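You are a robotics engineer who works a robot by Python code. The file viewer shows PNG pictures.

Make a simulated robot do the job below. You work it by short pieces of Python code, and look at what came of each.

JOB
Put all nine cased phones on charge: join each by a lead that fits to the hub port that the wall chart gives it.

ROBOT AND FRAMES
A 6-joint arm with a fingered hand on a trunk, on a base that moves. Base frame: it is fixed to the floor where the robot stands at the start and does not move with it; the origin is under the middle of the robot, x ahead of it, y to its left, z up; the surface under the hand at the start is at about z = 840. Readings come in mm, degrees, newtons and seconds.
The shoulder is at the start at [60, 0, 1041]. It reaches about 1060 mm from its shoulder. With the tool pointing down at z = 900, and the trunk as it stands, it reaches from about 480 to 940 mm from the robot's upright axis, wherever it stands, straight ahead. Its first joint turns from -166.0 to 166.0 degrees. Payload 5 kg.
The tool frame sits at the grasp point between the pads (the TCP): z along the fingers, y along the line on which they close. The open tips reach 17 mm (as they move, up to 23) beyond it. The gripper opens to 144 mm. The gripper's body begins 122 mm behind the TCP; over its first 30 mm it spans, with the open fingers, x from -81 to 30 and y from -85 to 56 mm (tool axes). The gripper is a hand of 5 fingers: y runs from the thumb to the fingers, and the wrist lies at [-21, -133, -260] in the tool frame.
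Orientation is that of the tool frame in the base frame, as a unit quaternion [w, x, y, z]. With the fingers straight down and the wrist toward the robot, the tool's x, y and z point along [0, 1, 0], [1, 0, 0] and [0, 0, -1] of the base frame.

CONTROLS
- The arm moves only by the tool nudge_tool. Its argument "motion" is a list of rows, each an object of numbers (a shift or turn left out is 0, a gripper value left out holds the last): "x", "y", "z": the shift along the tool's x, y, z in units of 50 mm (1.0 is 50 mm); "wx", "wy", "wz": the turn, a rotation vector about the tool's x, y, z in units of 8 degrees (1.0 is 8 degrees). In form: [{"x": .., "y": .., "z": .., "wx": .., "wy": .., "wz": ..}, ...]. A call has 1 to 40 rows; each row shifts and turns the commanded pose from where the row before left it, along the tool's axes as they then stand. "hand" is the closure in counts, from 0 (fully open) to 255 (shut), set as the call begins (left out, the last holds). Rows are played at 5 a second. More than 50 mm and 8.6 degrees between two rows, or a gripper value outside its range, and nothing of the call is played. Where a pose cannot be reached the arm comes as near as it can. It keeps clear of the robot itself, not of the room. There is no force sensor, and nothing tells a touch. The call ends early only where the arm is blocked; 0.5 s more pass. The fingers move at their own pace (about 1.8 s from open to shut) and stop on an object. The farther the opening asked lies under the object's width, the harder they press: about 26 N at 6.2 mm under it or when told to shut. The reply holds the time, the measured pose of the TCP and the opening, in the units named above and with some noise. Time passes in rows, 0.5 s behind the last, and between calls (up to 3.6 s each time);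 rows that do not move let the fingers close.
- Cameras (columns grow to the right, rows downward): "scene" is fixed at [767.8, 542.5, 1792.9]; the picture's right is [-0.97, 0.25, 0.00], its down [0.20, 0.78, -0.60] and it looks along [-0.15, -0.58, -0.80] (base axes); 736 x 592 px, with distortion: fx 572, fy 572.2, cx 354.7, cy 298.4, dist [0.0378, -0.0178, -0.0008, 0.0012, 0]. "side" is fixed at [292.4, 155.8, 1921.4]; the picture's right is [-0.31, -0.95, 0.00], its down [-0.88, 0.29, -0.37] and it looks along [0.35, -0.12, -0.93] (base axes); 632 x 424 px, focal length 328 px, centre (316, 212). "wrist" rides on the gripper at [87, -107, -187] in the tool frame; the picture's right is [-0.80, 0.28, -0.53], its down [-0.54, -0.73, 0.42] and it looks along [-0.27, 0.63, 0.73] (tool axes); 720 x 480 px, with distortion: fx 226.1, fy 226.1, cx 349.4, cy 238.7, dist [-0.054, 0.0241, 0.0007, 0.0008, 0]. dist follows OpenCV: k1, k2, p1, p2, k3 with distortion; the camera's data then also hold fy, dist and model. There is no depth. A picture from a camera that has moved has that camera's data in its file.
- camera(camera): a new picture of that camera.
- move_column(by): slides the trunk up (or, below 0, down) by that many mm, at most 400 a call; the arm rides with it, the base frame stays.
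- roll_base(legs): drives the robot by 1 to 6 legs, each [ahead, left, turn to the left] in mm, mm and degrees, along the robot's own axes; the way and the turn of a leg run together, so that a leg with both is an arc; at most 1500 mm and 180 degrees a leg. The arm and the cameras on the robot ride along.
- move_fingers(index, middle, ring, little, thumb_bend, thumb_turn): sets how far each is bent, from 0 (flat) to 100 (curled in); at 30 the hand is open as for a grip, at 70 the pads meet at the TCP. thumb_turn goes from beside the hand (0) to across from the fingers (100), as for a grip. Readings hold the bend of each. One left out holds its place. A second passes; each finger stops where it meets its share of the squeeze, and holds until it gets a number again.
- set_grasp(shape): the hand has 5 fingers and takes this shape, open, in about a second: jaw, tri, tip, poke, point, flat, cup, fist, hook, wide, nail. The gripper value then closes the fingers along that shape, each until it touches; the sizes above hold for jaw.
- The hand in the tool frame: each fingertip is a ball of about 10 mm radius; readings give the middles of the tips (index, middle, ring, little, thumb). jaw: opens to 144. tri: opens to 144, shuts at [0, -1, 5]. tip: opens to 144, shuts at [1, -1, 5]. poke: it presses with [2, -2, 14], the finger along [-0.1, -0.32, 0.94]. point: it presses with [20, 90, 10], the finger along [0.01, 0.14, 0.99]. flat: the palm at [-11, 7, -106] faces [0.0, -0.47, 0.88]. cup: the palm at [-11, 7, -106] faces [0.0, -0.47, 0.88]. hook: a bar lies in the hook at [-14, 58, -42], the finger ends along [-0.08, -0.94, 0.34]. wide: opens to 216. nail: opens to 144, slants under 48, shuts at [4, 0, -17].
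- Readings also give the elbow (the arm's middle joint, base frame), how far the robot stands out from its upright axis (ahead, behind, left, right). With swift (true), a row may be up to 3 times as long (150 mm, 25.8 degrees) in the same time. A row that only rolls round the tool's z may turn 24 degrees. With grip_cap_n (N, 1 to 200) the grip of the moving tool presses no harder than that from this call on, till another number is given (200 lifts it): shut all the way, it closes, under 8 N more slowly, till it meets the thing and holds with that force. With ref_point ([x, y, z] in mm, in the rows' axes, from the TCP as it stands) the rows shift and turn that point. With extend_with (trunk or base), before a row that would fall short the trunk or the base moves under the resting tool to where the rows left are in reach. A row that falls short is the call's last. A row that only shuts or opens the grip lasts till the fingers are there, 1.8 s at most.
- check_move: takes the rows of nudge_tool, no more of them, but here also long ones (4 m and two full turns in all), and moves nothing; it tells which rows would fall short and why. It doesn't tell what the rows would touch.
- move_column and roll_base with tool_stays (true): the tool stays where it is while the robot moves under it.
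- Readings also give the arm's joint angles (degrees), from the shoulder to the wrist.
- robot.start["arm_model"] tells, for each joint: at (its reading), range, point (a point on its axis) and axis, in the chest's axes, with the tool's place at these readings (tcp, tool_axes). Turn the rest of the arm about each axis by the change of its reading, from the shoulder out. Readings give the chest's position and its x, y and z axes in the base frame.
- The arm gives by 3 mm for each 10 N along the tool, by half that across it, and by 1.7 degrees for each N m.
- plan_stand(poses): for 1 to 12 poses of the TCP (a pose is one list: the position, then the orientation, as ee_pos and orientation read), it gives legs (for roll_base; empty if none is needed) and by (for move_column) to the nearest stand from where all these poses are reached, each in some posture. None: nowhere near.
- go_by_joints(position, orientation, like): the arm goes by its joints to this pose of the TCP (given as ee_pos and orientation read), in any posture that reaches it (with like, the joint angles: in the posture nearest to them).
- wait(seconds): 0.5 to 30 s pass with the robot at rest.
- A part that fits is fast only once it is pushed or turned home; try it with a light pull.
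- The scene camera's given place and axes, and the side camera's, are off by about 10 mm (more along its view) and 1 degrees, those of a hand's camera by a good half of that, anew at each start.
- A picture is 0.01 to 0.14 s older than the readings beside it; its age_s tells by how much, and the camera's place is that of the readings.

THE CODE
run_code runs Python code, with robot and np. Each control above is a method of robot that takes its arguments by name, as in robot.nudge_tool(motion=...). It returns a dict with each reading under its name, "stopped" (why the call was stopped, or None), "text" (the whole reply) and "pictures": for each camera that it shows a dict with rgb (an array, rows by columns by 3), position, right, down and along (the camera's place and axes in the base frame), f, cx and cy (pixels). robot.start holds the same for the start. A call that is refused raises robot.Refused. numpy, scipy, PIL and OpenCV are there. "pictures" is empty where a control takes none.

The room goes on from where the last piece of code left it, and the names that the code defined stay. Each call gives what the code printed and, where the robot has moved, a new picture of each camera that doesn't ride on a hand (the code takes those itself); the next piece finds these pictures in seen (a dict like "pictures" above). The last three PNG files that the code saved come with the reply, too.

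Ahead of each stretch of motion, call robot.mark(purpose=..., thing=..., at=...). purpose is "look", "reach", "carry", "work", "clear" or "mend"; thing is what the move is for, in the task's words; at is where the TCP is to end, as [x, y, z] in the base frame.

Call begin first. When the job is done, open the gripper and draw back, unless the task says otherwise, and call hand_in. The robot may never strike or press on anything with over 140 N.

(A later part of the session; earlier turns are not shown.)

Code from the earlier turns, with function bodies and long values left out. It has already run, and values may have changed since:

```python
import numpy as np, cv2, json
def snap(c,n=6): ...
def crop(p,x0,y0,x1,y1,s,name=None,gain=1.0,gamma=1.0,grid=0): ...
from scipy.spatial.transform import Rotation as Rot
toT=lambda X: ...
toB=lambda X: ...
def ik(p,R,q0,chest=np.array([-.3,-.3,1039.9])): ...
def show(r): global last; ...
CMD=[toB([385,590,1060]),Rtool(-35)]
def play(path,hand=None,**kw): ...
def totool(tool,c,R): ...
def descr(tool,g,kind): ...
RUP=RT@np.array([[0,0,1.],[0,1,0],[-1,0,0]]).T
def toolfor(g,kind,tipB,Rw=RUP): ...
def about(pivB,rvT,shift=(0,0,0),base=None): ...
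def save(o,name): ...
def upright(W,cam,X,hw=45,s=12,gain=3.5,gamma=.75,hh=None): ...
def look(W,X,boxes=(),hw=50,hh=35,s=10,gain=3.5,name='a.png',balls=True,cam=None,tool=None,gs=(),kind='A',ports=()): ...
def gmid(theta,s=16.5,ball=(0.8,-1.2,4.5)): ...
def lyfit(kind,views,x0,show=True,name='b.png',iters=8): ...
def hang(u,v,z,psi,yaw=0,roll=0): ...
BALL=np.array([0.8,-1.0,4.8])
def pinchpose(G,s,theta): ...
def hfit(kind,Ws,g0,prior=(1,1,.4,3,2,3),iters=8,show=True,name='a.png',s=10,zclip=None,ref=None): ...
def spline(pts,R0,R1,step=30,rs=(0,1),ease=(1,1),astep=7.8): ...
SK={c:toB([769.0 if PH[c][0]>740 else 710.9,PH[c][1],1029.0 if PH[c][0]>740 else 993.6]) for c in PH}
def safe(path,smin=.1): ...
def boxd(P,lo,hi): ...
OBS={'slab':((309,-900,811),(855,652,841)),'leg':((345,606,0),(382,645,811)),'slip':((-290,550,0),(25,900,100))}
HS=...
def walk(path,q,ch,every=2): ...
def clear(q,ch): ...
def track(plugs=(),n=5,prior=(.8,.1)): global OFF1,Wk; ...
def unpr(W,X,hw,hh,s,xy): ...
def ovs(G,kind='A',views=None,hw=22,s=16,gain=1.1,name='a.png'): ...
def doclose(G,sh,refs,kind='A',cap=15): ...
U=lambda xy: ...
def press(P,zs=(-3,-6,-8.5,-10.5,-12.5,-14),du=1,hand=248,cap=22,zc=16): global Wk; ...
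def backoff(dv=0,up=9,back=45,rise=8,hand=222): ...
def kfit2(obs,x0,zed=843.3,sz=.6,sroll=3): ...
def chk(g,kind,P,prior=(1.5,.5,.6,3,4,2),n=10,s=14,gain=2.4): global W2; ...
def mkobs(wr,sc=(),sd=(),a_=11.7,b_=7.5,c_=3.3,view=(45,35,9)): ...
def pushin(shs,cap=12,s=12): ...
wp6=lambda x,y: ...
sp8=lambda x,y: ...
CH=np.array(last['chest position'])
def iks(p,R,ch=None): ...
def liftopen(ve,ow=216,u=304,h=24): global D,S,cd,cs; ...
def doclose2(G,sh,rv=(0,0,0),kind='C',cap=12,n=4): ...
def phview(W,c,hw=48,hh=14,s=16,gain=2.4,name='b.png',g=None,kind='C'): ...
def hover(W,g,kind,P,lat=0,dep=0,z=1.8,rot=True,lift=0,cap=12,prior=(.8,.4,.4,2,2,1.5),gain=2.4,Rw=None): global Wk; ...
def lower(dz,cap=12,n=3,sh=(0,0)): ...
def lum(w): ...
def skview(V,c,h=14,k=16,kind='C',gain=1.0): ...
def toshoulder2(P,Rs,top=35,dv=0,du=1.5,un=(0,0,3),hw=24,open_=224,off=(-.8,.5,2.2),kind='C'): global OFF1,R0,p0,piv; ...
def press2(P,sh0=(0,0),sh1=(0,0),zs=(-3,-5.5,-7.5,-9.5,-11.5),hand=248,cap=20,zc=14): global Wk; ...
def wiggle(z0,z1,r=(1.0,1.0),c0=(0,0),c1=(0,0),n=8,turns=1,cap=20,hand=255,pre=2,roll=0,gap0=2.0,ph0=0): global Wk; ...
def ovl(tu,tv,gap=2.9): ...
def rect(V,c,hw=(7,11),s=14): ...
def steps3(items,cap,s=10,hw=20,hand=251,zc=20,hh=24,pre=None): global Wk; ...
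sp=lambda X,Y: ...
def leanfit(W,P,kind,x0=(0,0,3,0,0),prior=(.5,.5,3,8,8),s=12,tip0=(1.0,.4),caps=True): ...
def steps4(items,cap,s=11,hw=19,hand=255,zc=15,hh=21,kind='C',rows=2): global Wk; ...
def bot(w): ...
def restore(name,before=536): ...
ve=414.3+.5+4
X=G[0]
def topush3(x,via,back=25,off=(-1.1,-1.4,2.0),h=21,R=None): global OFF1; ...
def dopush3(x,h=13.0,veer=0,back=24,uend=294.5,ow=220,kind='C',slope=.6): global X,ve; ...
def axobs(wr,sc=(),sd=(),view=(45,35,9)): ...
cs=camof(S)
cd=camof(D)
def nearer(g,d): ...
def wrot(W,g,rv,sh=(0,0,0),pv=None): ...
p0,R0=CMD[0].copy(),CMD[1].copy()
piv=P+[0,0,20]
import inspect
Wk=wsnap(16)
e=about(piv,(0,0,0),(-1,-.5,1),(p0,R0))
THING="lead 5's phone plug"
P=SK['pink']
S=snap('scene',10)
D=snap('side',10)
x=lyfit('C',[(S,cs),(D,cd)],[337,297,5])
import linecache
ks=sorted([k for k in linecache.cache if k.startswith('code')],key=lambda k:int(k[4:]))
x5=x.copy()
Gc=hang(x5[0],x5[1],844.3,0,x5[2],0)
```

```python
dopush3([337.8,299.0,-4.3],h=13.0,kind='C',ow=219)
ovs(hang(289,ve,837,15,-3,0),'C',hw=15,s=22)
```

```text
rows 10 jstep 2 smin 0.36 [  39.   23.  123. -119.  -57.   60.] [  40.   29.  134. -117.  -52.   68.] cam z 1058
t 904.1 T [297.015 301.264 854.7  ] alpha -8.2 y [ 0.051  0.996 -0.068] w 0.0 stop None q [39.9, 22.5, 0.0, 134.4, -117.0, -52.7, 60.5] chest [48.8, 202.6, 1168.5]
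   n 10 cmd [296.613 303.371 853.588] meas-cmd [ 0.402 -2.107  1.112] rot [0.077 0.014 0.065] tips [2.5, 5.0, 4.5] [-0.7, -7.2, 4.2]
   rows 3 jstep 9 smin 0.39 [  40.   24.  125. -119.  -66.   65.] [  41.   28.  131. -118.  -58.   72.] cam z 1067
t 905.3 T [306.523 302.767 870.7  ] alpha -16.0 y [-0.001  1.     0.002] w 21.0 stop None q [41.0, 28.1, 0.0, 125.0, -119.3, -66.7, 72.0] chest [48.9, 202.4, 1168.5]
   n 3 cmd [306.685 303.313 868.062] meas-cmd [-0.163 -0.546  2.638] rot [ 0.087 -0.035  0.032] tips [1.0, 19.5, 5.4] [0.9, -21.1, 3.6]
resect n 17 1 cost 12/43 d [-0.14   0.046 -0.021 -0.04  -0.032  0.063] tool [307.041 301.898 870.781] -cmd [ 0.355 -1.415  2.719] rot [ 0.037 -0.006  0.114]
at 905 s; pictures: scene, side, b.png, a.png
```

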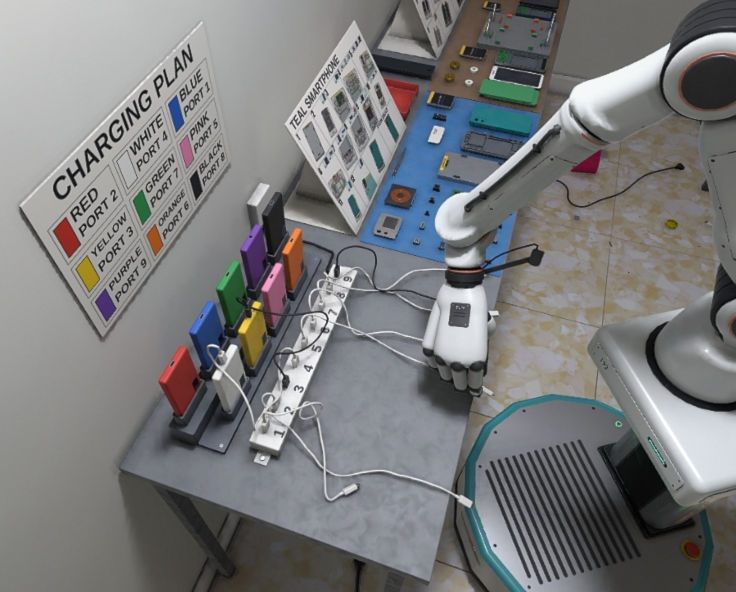

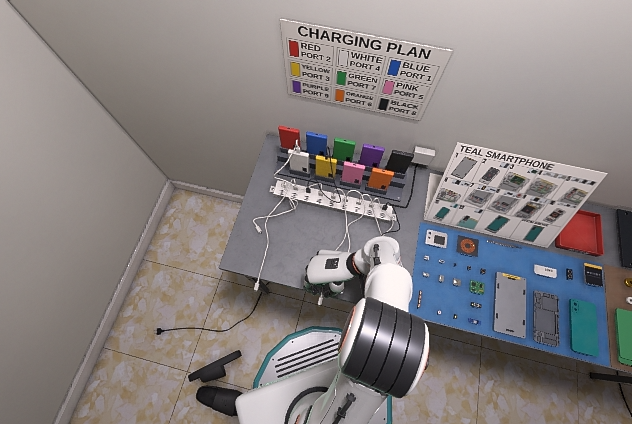

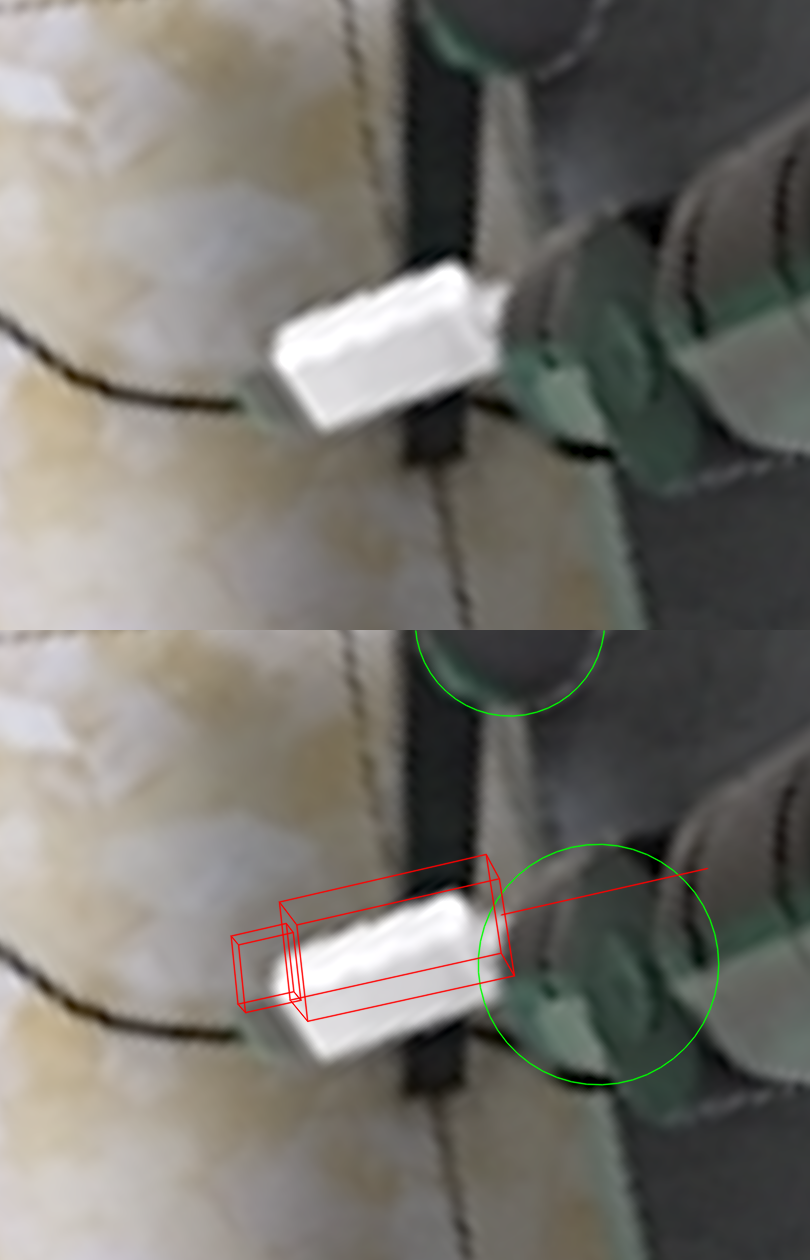

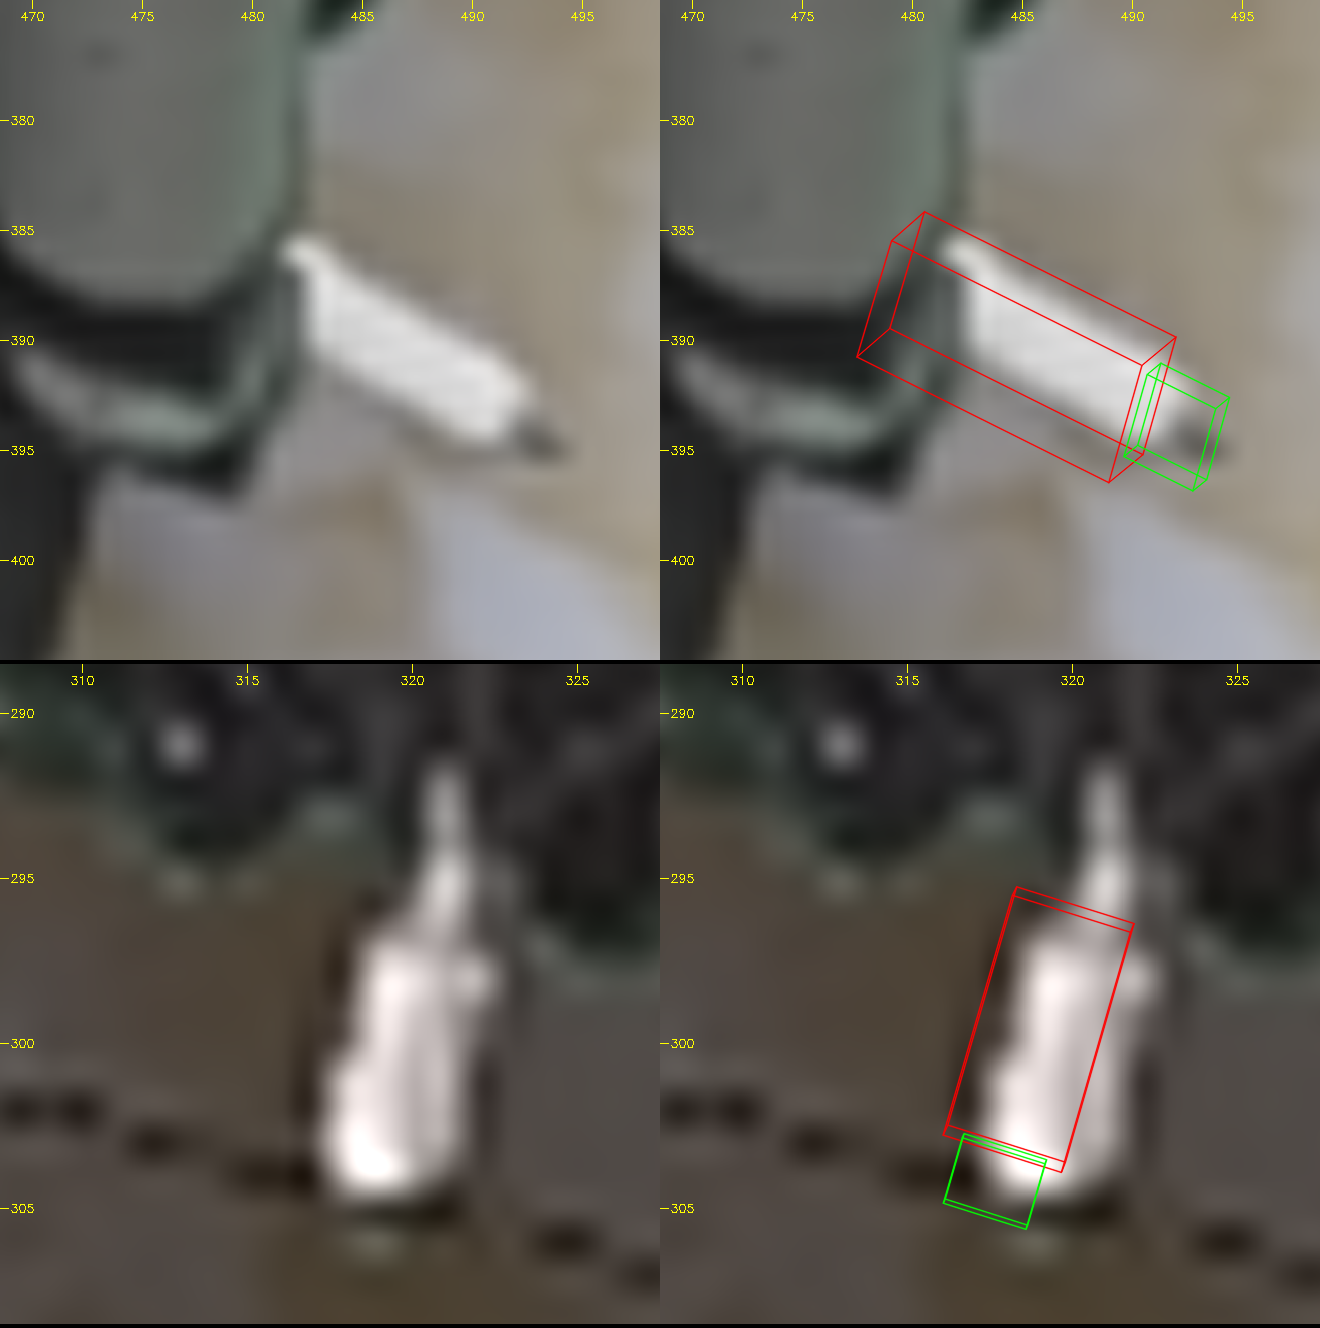

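```python
a_,b_,c_=11.6,5.6,3.05
W_=lambda xy:np.ravel(unpr(Wk,X,45,35,9,xy))
obs=[(Wk['camr'],W_((273,356)),(-a_,b_,c_)),(Wk['camr'],W_((325,431)),(-a_,-b_,c_)),(Wk['camr'],W_((499,364)),(a_,-b_,c_)),(Wk['camr'],W_((281,329)),(-a_,b_,-c_)),(Wk['camr'],W_((454,262)),(a_,b_,-c_)),
 (cs,np.array((492.6,392.0)),(-a_,b_,c_)),(cs,np.array((491.2,394.7)),(-a_,b_,-c_)),(cd,np.array((317.6,303.8)),(-a_,b_,-c_)),(cd,np.array((321.2,304.2)),(-a_,-b_,c_)),(cd,np.array((318.7,297.2)),(a_,b_,-c_))]
x=kfit2(obs,[286,302,836,18,-3,55],zed=843.5,sz=2,sroll=300); G=hang(*x); ovs(G,'C',hw=15,s=22)
look(Wk,X,hw=45,hh=35,s=9,gain=1.8,gs=[totool(Wk['tool'],*G)],tool=Wk['tool'],cam=Wk['camr'],name='b.png',kind='C')
OFF1=np.array([-.5,-1.6,2.6])
for r in (0,25,35,45,x[5],x[5]-90):
  for th in (50,60):
    xx=x.copy(); xx[5]=r
    p,R=pinchpose(hang(*xx),13.8,th); path=spline([CMD[0],p-R[:,2]*9,p],CMD[1],R,step=9,rs=(0,.7))
    print(round(r),th,toT(R[:,2]).round(2),end=' ')
    try: walk(path,last['joint angles'],CH,0); safe(path)
    except AssertionError as e: print('X',e)
```

```text
kfit [287.6 298.  834.2  27.8   0.3  56.9] res [-0.6  0.3 -0.6 -0.   0.2  0.3 -0.3 -0.2  0.7 -0.2 -0.1  0.  -0.3  0.1 -0.3 -0.2 -0.4 -0.4  0.1 -0.3] [0.2 1. ]
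0 50 [-0.21 -0.   -0.98]   min {'slab': 2, 'leg': 250, 'slip': 808, 'hub': 203, 'ph': 263, 'wall': 399, 'ph2': 308, 'cords': 135, 'base': 525, 'floor': 847}
   rows 5 jstep 4 smin 0.40 [  41.   28.  126. -119.  -65.   60.] [  42.   30.  130. -117.  -59.   70.] cam z 1038
0 60 [-0.04 -0.   -1.  ]   min {'slab': 4, 'leg': 252, 'slip': 808, 'hub': 206, 'ph': 269, 'wall': 405, 'ph2': 314, 'cords': 137, 'base': 525, 'floor': 848}
   rows 6 jstep 9 smin 0.34 [  41.   23.  127. -119.  -64.   43.] [  43.   27.  138. -109.  -52.   69.] cam z 1027
25 50 [-0.25  0.32 -0.91]   min {'slab': -6, 'leg': 259, 'slip': 808, 'hub': 186, 'ph': 235, 'wall': 388, 'ph2': 288, 'cords': 136, 'base': 525, 'floor': 832}
   rows 7 jstep 6 smin 0.43 [  42.   30.  118. -118.  -87.   51.] [  50.   44.  125. -110.  -68.   69.] cam z 982
25 60 [-0.08  0.37 -0.93]   min {'slab': -2, 'leg': 259, 'slip': 808, 'hub': 205, 'ph': 262, 'wall': 399, 'ph2': 307, 'cords': 137, 'base': 525, 'floor': 833}
   rows 8 jstep 8 smin 0.43 [  42.   29.  125. -118.  -81.   36.] [  54.   40.  126. -106.  -67.   68.] cam z 970
35 50 [-0.28  0.44 -0.85]   min {'slab': -12, 'leg': 259, 'slip': 808, 'hub': 154, 'ph': 217, 'wall': 370, 'ph2': 272, 'cords': 135, 'base': 525, 'floor': 826}
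   rows 10 jstep 7 smin 0.41 [  42.   30.  112. -118.  -98.   50.] [  52.   50.  124. -107.  -68.   70.] cam z 952
35 60 [-0.11  0.5  -0.86]   min {'slab': -8, 'leg': 259, 'slip': 808, 'hub': 195, 'ph': 260, 'wall': 397, 'ph2': 305, 'cords': 136, 'base': 525, 'floor': 826}
   rows 10 jstep 7 smin 0.43 [  42.   29.  118. -118.  -93.   37.] [  56.   47.  125. -105.  -68.   69.] cam z 940
45 50 [-0.32  0.54 -0.78]   min {'slab': -14, 'leg': 259, 'slip': 809, 'hub': 122, 'ph': 199, 'wall': 351, 'ph2': 254, 'cords': 134, 'base': 524, 'floor': 820}
   rows 12 jstep 8 smin 0.38 [  42.   30.  105. -118. -110.   50.] [  52.   56.  124. -103.  -68.   70.] cam z 919
45 60 [-0.16  0.61 -0.77]   min {'slab': -12, 'leg': 259, 'slip': 808, 'hub': 164, 'ph': 246, 'wall': 394, 'ph2': 300, 'cords': 135, 'base': 523, 'floor': 820}
   rows 13 jstep 7 smin 0.40 [  42.   29.  111. -118. -105.   38.] [  57.   54.  125. -102.  -68.   69.] cam z 907
57 50 [-0.38  0.64 -0.67]   min {'slab': -24, 'leg': 258, 'slip': 808, 'hub': 87, 'ph': 178, 'wall': 329, 'ph2': 232, 'cords': 134, 'base': 517, 'floor': 813}
   rows 16 jstep 8 smin 0.33 [  42.   29.   97. -118. -125.   52.] [ 52.  64. 124. -97. -68.  70.] cam z 878
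57 60 [-0.22  0.72 -0.65]   min {'slab': -24, 'leg': 259, 'slip': 808, 'hub': 129, 'ph': 223, 'wall': 369, 'ph2': 277, 'cords': 134, 'base': 516, 'floor': 812}
   rows 16 jstep 7 smin 0.35 [  42.   29.  102. -118. -121.   41.] [ 56.  63. 125. -96. -68.  70.] cam z 865
-33 50 [-0.27 -0.42 -0.87]   min {'slab': -7, 'leg': 220, 'slip': 804, 'hub': 193, 'ph': 265, 'wall': 399, 'ph2': 309, 'cords': 125, 'base': 524, 'floor': 827}
   rows 9 jstep 11 smin 0.27 [  23.   21.  126. -150.  -63.   73.] [  40.   27.  134. -121.  -32.  111.] cam z 1060
-33 60 [-0.1  -0.47 -0.87]   min {'slab': -3, 'leg': 218, 'slip': 801, 'hub': 202, 'ph': 267, 'wall': 401, 'ph2': 311, 'cords': 132, 'base': 524, 'floor': 826}
   rows 10 jstep 13 smin 0.17 [  18.   16.  126. -155.  -63.   72.] [  40.   27.  141. -120.  -20.  108.] cam z 1049
at 905 s; pictures: a.png, b.png
```

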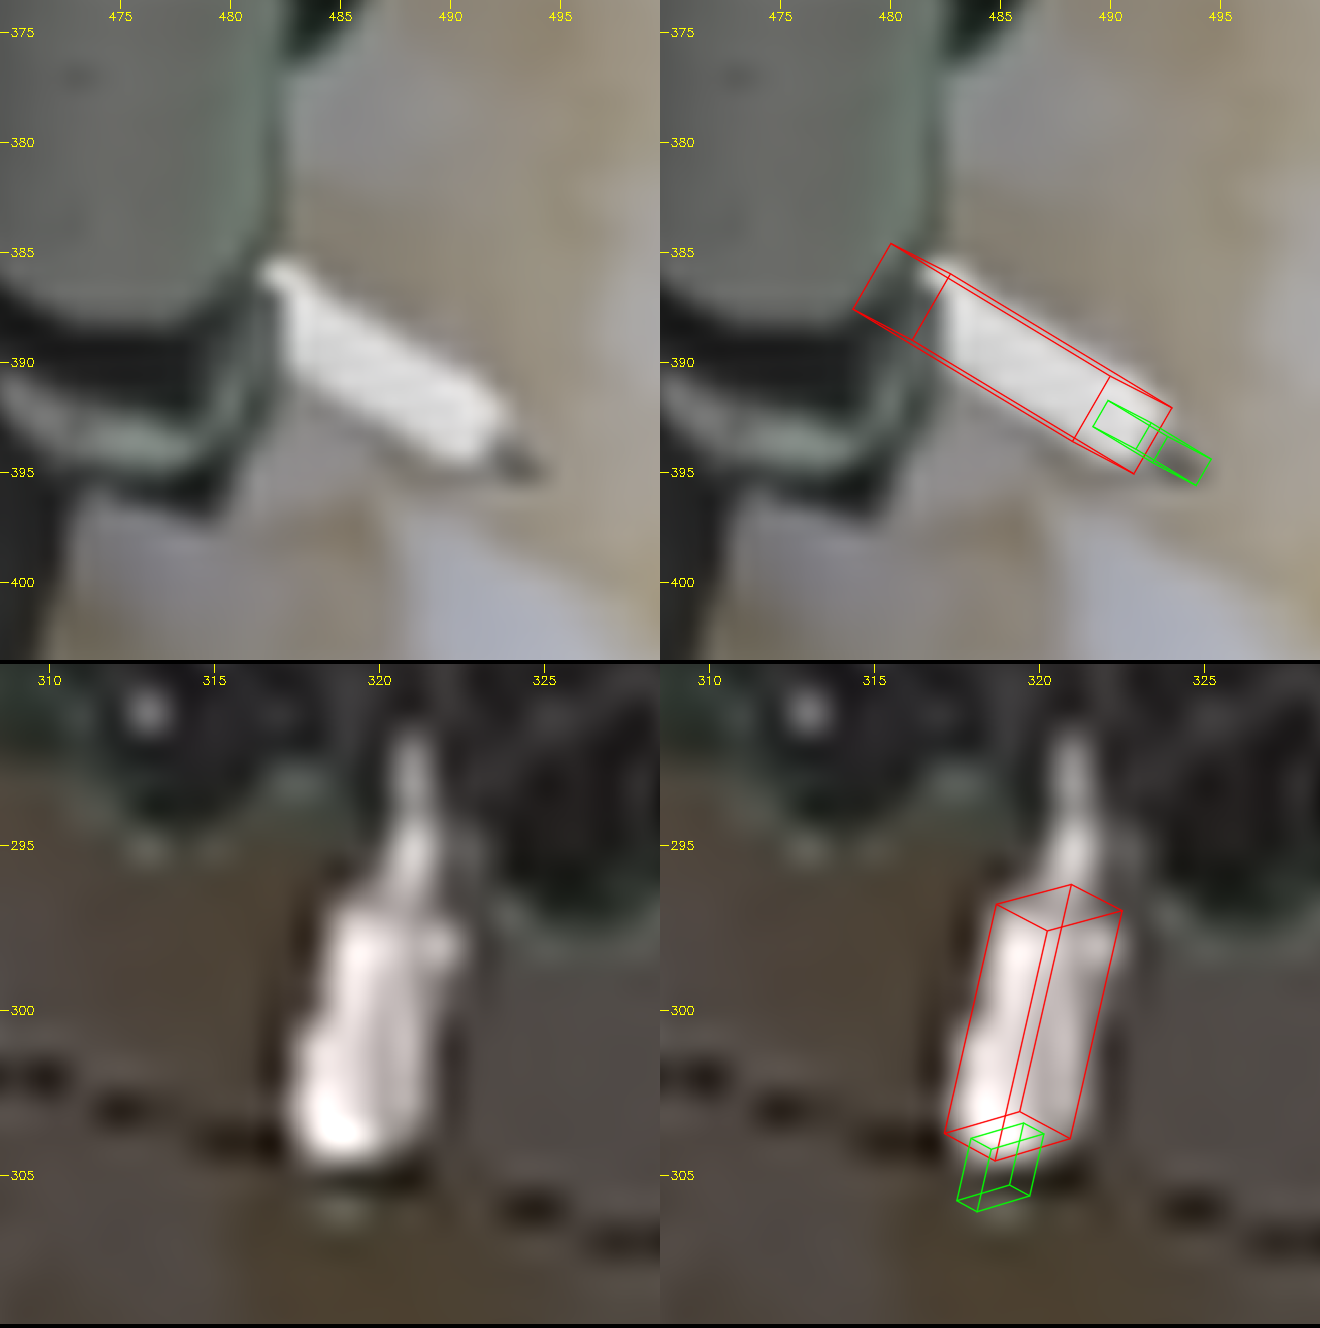

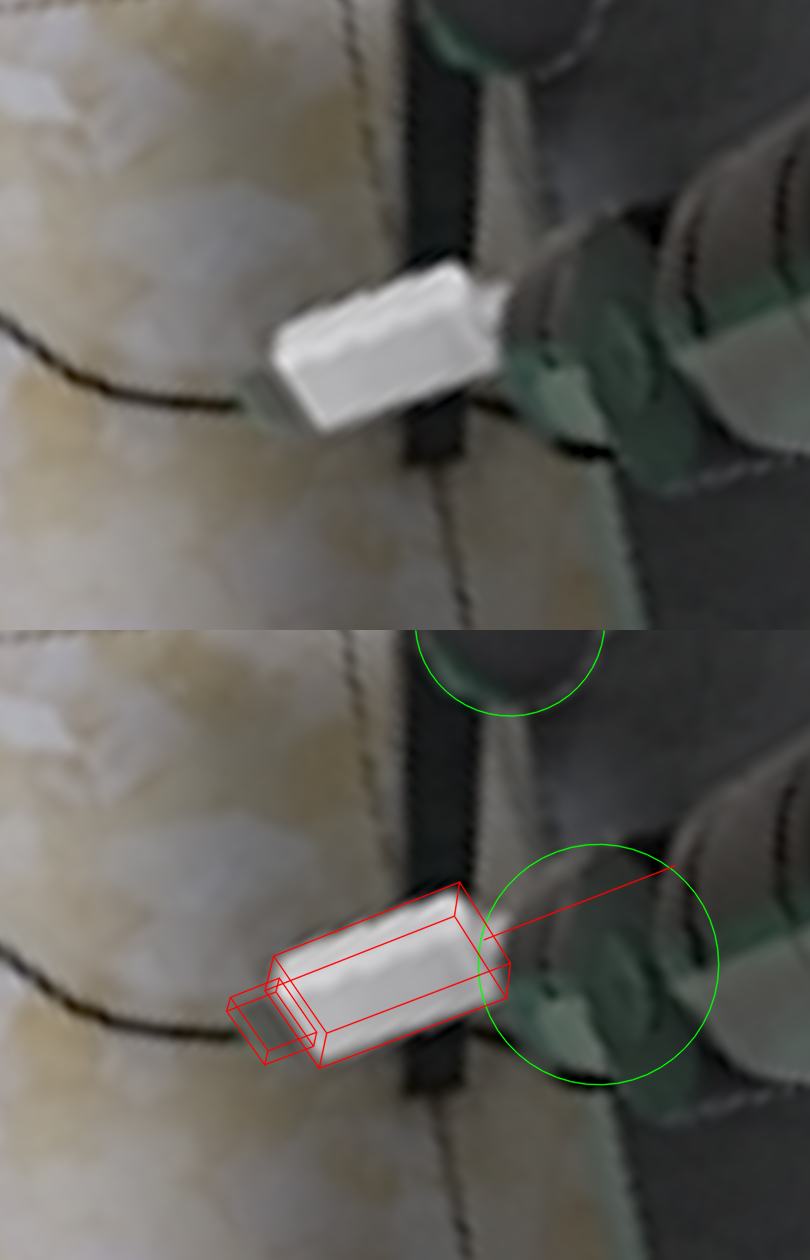

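```python
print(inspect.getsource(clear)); print(last['fingertips'])
for nm in ['HS','HAND','HSP','HP']:
    if nm in globals(): print(nm,np.array(globals()[nm]).round(0).tolist())
S=snap('scene',8); save(crop(S,400,200,560,420,5,gain=1.1,grid=20),'a.png')
save(np.clip((Wk['f32']*2.0/255),0,1).__pow__(.8).__mul__(255).astype(np.uint8),'c.png')
```

```text
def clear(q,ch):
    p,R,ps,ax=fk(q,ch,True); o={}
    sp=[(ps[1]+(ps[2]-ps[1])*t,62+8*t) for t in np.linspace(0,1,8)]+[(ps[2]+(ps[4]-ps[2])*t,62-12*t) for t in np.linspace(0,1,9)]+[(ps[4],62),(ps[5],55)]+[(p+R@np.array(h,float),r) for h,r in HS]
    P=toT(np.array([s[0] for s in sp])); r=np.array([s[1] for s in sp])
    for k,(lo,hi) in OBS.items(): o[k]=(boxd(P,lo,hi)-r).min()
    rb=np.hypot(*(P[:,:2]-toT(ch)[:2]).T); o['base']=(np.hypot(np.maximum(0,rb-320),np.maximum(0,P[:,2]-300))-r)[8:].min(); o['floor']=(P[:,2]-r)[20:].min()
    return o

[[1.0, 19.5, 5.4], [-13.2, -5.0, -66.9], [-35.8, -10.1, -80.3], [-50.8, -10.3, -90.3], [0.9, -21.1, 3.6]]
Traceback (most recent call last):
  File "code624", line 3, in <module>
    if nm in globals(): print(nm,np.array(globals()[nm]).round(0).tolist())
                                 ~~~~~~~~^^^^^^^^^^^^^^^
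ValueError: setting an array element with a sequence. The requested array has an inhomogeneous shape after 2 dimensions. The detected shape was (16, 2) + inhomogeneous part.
at 905 s; pictures: none, as the robot has not moved
```

```python
print(HS,OBS['slab'])
for r in (30,37,45,57):
  for th in (52,60,68,76):
    xx=x.copy(); xx[5]=r
    p,R=pinchpose(hang(*xx),13.0,th); p=p+toB(OFF1)
    Pp=toT(np.array([p+R@np.array(h,float) for h,_ in HS])); dd=boxd(Pp,*OBS['slab'])-np.array([r_ for _,r_ in HS])
    print(r,th,{i:int(v) for i,v in enumerate(dd) if v<12})
S=snap('scene',8); save(crop(S,400,220,560,420,5,gain=1.1,grid=20),'a.png')
save(np.clip((Wk['f32']*2.0/255),0,1).__pow__(.8).__mul__(255).astype(np.uint8),'c.png')
D=snap('side',8); save(crop(D,290,225,410,320,8,gain=1.1,grid=20),'b.png')
```

```text
[((0, 0, 0), 14), ((5, 35, -25), 14), ((5, 55, -55), 14), ((-16, 45, -42), 14), ((-40, 45, -48), 14), ((-66, 45, -68), 14), ((5, 42, -105), 18), ((-62, 38, -110), 20), ((0, -35, -25), 14), ((0, -50, -60), 24), ((-5, -45, -105), 36), ((-50, -15, -140), 34), ((-21, -55, -165), 42), ((-21, -85, -205), 42), ((87, -107, -187), 28), ((45, -100, -200), 14)] ((309, -900, 811), (855, 652, 841))
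30 52 {0: 4, 8: -6, 9: 5}
30 60 {0: 5, 8: -3, 9: 6}
30 68 {0: 6, 8: 0, 9: 7}
30 76 {0: 6, 8: 3, 9: 9}
37 52 {0: 4, 8: -11, 9: -1}
37 60 {0: 5, 8: -7, 9: -1}
37 68 {0: 6, 8: -3, 9: -1}
37 76 {0: 6, 8: 0, 9: 0}
45 52 {0: 4, 8: -14, 9: -10}
45 60 {0: 5, 8: -10, 9: -10}
45 68 {0: 5, 8: -6, 9: -11}
45 76 {0: 6, 8: -2, 9: -9}
57 52 {0: 4, 8: -14, 9: -23, 10: -1, 14: 8}
57 60 {0: 5, 8: -14, 9: -24, 10: -2, 14: 0}
57 68 {0: 5, 8: -10, 9: -24, 10: -5}
57 76 {0: 6, 8: -6, 9: -21, 10: -9}
at 905 s; pictures: a.png, c.png, b.png
```

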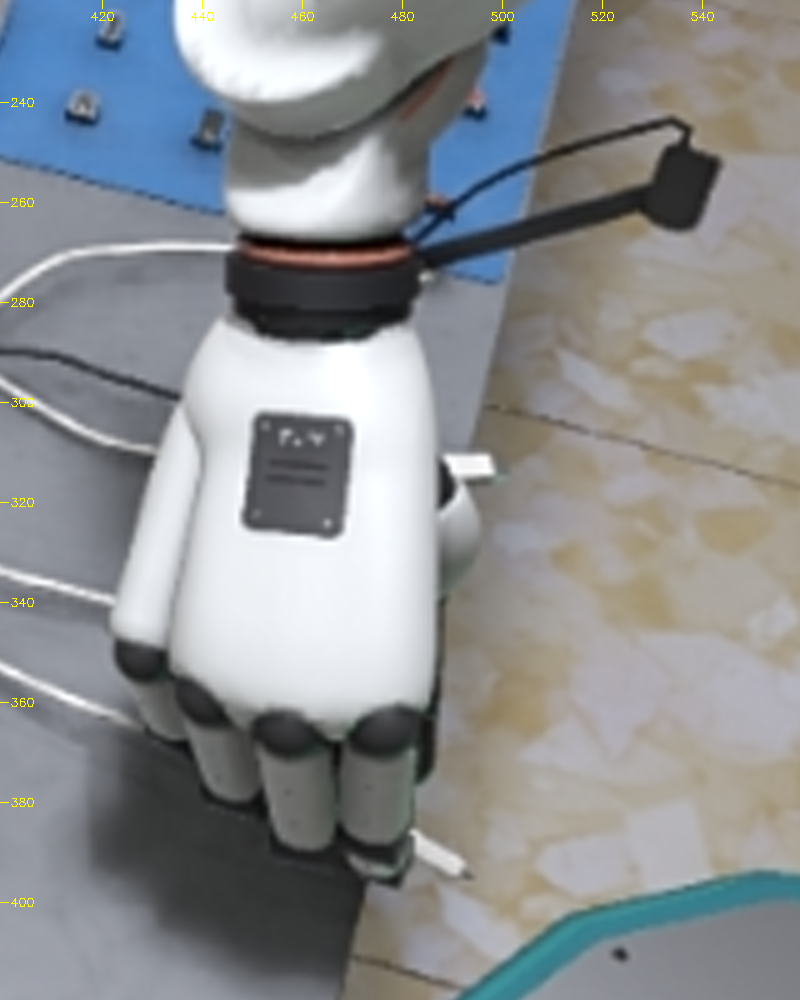

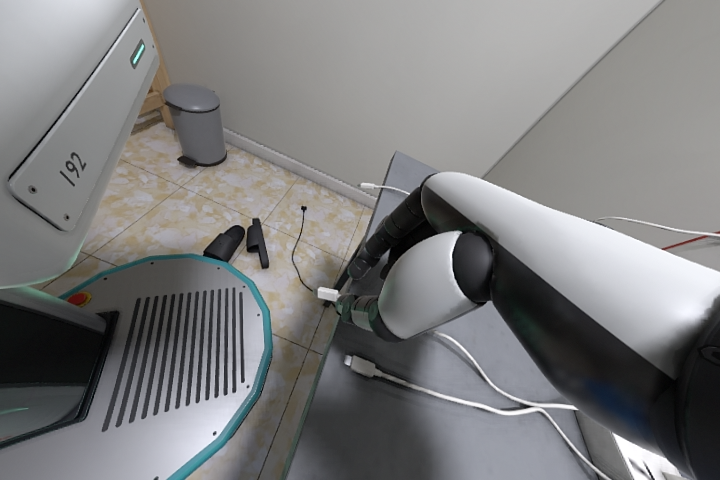

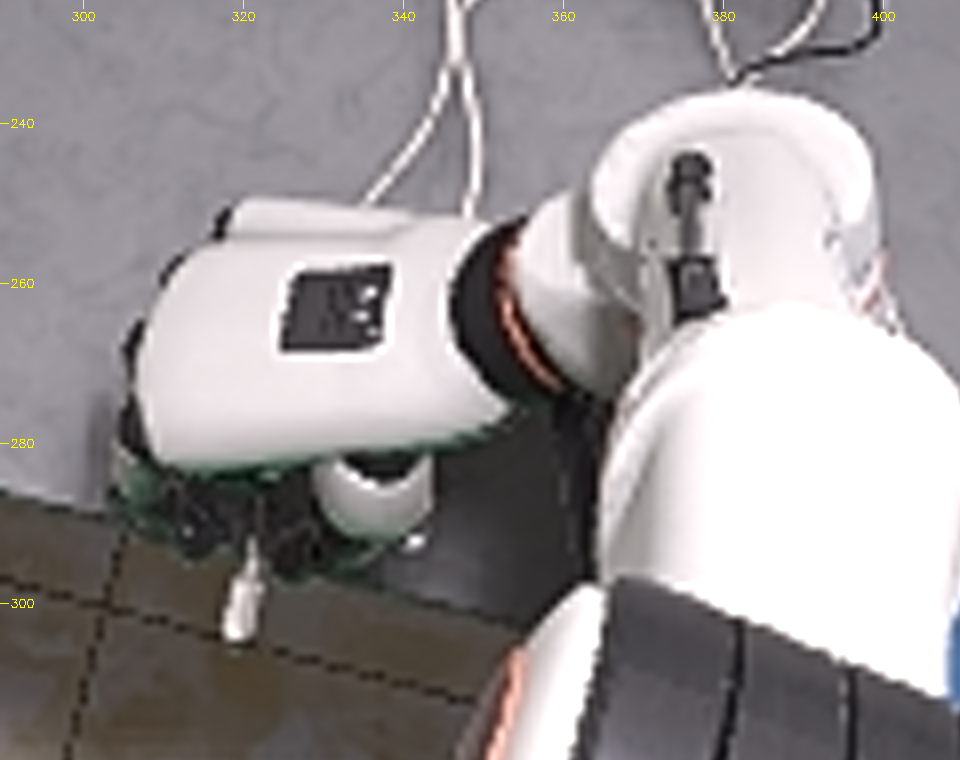

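```python
def pinchpose2(x,roll,th,s,skew=-7,dz=0):
    xx=np.array(x,float).copy(); xx[5]=roll; c,Rg=hang(*xx)
    g=gmid(th,s,BALL); R=Rg@g[1].T; b=c+Rg[:,0]*(12-s)+Rg[:,2]*dz
    R=Rot.from_rotvec(Rg[:,2]*np.radians(skew)).as_matrix()@R
    return b-R@BALL-toB(OFF1),R
def hclear(p,R):
    p=p+toB(OFF1); Pp=toT(np.array([p+R@np.array(h,float) for h,_ in HS])); dd=boxd(Pp,*OBS['slab'])-np.array([r_ for _,r_ in HS])
    return {i:round(v,1) for i,v in enumerate(dd) if v<12}
def topinch2(pR,G,hand=219,kind='C',go=True,step=9):
    global S,D
    p,R=pR; path=spline([CMD[0],p-R[:,2]*10,p],CMD[1],R,step=step,rs=(0,.75))
    print([min(hclear(*q).values(),default=99) for q in path]); safe(path)
    if not go: return
    robot.mark(purpose='reach',thing=THING,at=list(p))
    play(path+[path[-1]],hand=hand)
    track(n=10); S=snap('scene',8); D=snap('side',8)
    print('ball mid in plug',(G[1].T@(Wk['tool'][0]+Wk['tool'][1]@BALL-G[0])).round(1))
    look(Wk,G[0],hw=35,hh=30,s=10,gain=2.0,gs=[totool(Wk['tool'],*G)],tool=Wk['tool'],cam=Wk['camr'],name='b.png',kind=kind)
    ovs(G,kind,hw=15,s=22)
OFF1=np.array([-.3,-1.4,2.4])
for r,th in ((28,56),(31,56),(31,60),(34,58)):
    print(r,th,hclear(*pinchpose2(x,r,th,13.3)))
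pR=pinchpose2(x,31,58,13.3); topinch2(pR,G,go=False)
g=totool((pR[0]+toB(OFF1),pR[1]),*G); pI=toolfor(g,'C',P+[0,0,2],RUP); print(toT(pI[0]),toT(pI[1].T).round(2))
q=last['joint angles']
walk(spline([CMD[0],toB([296,298,885]),toB([420,300,1010]),toB([590,300,1065]),pI[0]],pR[1],pI[1],step=34,rs=(.12,.85)),q,CH,0); print(ik(*pI,np.array([33,31,0,105,-60,-50,0.]),CH))
```

```text
28 56 {0: np.float64(7.1), 8: np.float64(-0.7), 9: np.float64(3.0)}
31 56 {0: np.float64(7.1), 8: np.float64(-2.1), 9: np.float64(-0.6)}
31 60 {0: np.float64(7.4), 8: np.float64(-0.0), 9: np.float64(0.7)}
34 58 {0: np.float64(7.2), 8: np.float64(-2.1), 9: np.float64(-3.7)}
[99, np.float64(11.6), np.float64(9.2), np.float64(7.4), np.float64(6.5), np.float64(2.1), np.float64(-0.1), np.float64(-0.9), np.float64(-1.0)]
   rows 9 jstep 6 smin 0.43 [  42.   29.  120. -118.  -91.   41.] [  57.   47.  125. -103.  -68.   69.] cam z 947
[ 707.881  292.162 1016.02 ] [[-0.43  0.32 -0.84]
 [ 0.43  0.89  0.12]
 [ 0.79 -0.31 -0.53]]
  min {'slab': 23, 'leg': 295, 'slip': 847, 'hub': 141, 'ph': 2, 'wall': 133, 'ph2': 33, 'cords': 98, 'base': 566, 'floor': 866}
(array([ 30.745,  27.643,   0.   , 116.406, -15.037, -41.591, -37.259]), np.float64(4.763181656487981e-05), np.float64(0.25422301450216034))
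at 905 s; pictures: none, as the robot has not moved
```

```python
pR=pinchpose2(x,30,59,13.3); topinch2(pR,G,hand=221)
```

```text
[99, np.float64(11.6), np.float64(9.4), np.float64(7.6), np.float64(6.8), np.float64(3.4), np.float64(1.2), np.float64(0.2), np.float64(-0.1)]
   rows 9 jstep 6 smin 0.43 [  42.   29.  121. -118.  -89.   40.] [  57.   46.  126. -103.  -68.   69.] cam z 949
t 908.3 T [288.253 297.503 836.3  ] alpha -7.9 y [-0.123  0.862  0.492] w 15.9 stop None q [56.9, 45.8, 0.0, 121.3, -102.6, -88.5, 39.8] chest [48.7, 202.1, 1168.5]
   n 10 cmd [287.967 298.08  835.821] meas-cmd [ 0.286 -0.577  0.479] rot [-0.243  0.045 -0.307] tips [1.3, 18.6, 5.6] [0.1, -19.5, 5.1]
resect n 16 0 cost 4/38 d [-0.246 -0.042 -0.113 -0.032 -0.098  0.037] tool [287.959 296.142 837.285] -cmd [-0.008 -1.938  1.464] rot [-0.191  0.068 -0.146]
ball mid in plug [-1.5 -1.1 -0.1]
at 908 s; pictures: scene, side, b.png, a.png
```

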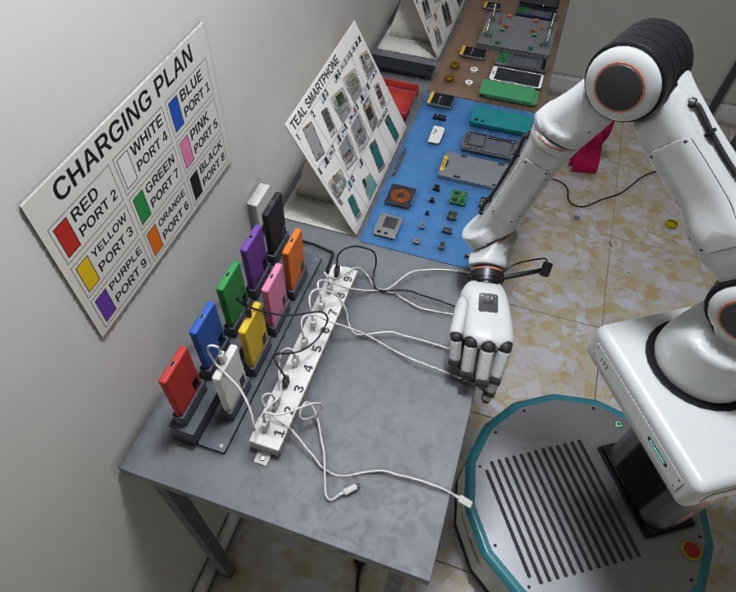

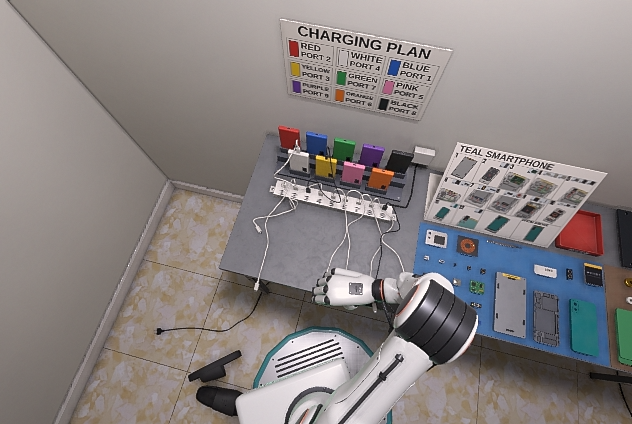

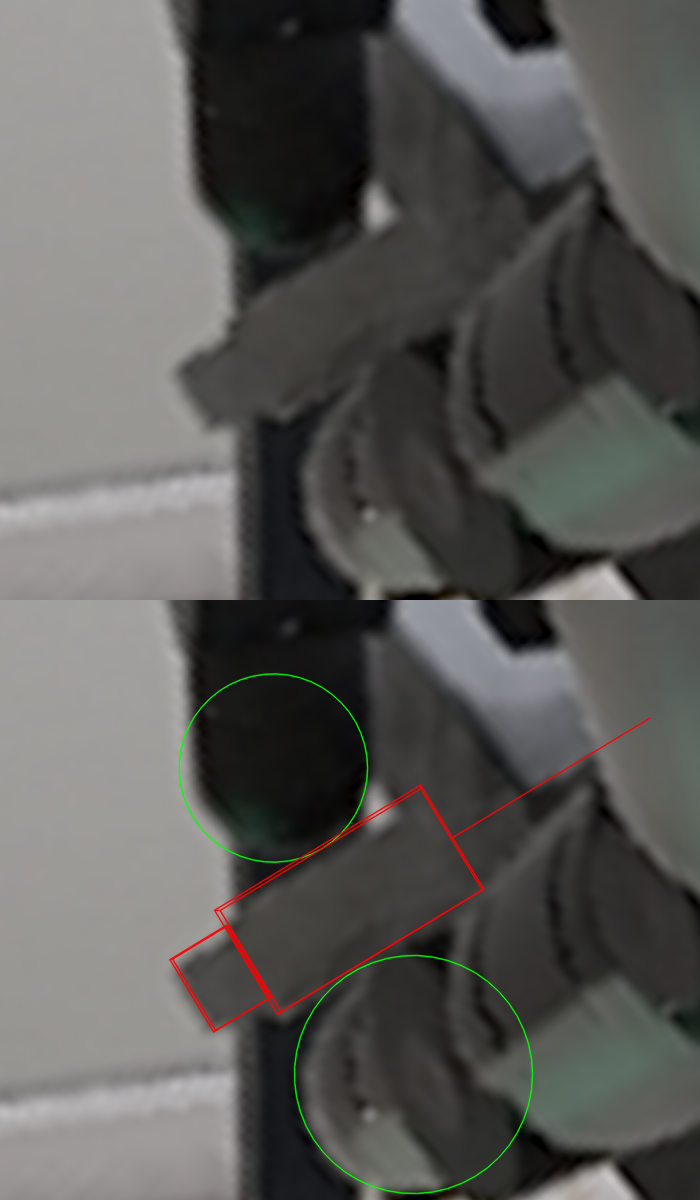

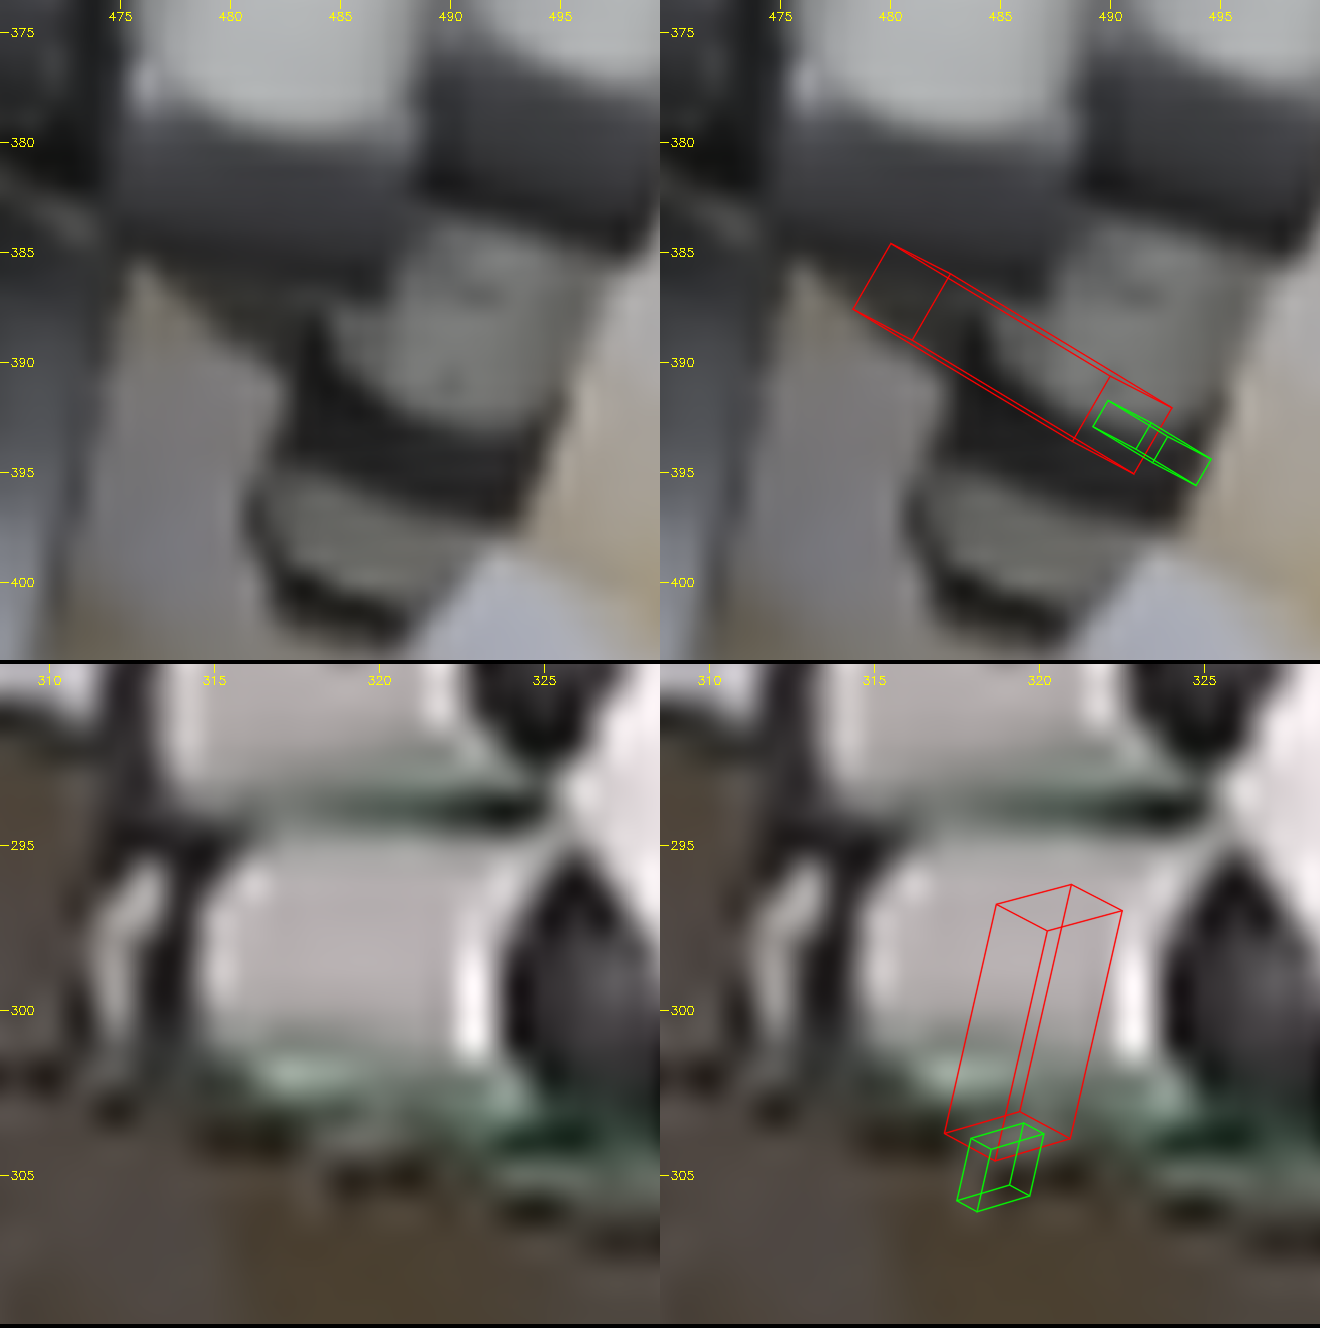

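```python
def pinchpose2(x,roll,th,s,skew=-7,dz=0):
    xx=np.array(x,float).copy(); xx[5]=roll; c,Rg=hang(*xx)
    g=gmid(th,s,BALL); R=Rg@g[1].T; b=c+Rg[:,0]*(s-12)+Rg[:,2]*dz
    R=Rot.from_rotvec(Rg[:,2]*np.radians(skew)).as_matrix()@R
    return b-R@BALL-toB(OFF1),R
sh=G[1]@np.array([2.5,1.0,.1]); p,R=CMD[0]+sh,CMD[1].copy()
robot.mark(purpose='reach',thing=THING,at=list(p))
play([(p,R)],hand=221)
play([(p,R)]*4,hand=255,grip_cap_n=10)
track(n=14)
g0=totool(Wk['tool'],*G)
gA=hfit('C',[Wk],g0,prior=(1.5,1.5,1.,8,5,5),s=12,iters=10); descr(Wk['tool'],gA,'C'); print(gA[0],gA[1].round(2),last['fingertips'][0],last['fingertips'][4])
look(Wk,G[0],hw=35,hh=30,s=10,gain=4.5,gs=[gA],tool=Wk['tool'],cam=Wk['camr'],name='b.png',kind='C')
```

```text
t 909.0 T [289.814 298.036 839.4  ] alpha -8.0 y [-0.122  0.86   0.496] w 19.5 stop None q [56.7, 45.6, 0.0, 121.2, -102.3, -88.8, 40.2] chest [48.4, 202.3, 1168.5]
   n 1 cmd [289.76  298.551 837.776] meas-cmd [ 0.054 -0.515  1.624] rot [-0.01   0.137 -0.323] tips [1.3, 18.6, 5.6] [1.9, -21.2, 3.7]
t 910.7 T [290.263 298.446 839.4  ] alpha -8.2 y [-0.13   0.86   0.494] w 9.1 stop None q [56.6, 45.6, 0.0, 120.9, -102.6, -89.0, 40.5] chest [48.7, 202.1, 1168.5]
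   n 4 cmd [289.76  298.551 837.776] meas-cmd [ 0.503 -0.105  1.624] rot [-0.127  0.082  0.159] tips [2.4, 11.9, 4.6] [0.8, -14.8, 3.9]
resect n 16 0 cost 4/38 d [ 0.06  -0.011 -0.017 -0.021  0.038 -0.002] tool [289.819 295.865 838.433] -cmd [ 0.059 -2.686  0.656] rot [-0.134  0.165  0.093]
hfit d [ 0.277  0.007 -0.199 -1.627 -1.854  1.71 ] cost 0.96 tip [16.508 -2.289 15.101] balls [ 0.9 11.  -4.2] [ -1.  -13.2   7. ]
   centre [287.86  298.177 834.242] tip [271.968 298.288 824.97 ] axis [86.4 -0.6 50.4] wide [-41.2  56.8  71.3]
[1.329 0.167 4.994] [[-0.82  0.34  0.45]
 [ 0.13  0.89 -0.43]
 [-0.55 -0.29 -0.78]] [2.4, 11.9, 4.6] [0.8, -14.8, 3.9]
at 911 s; pictures: scene, side, a.png, b.png
```

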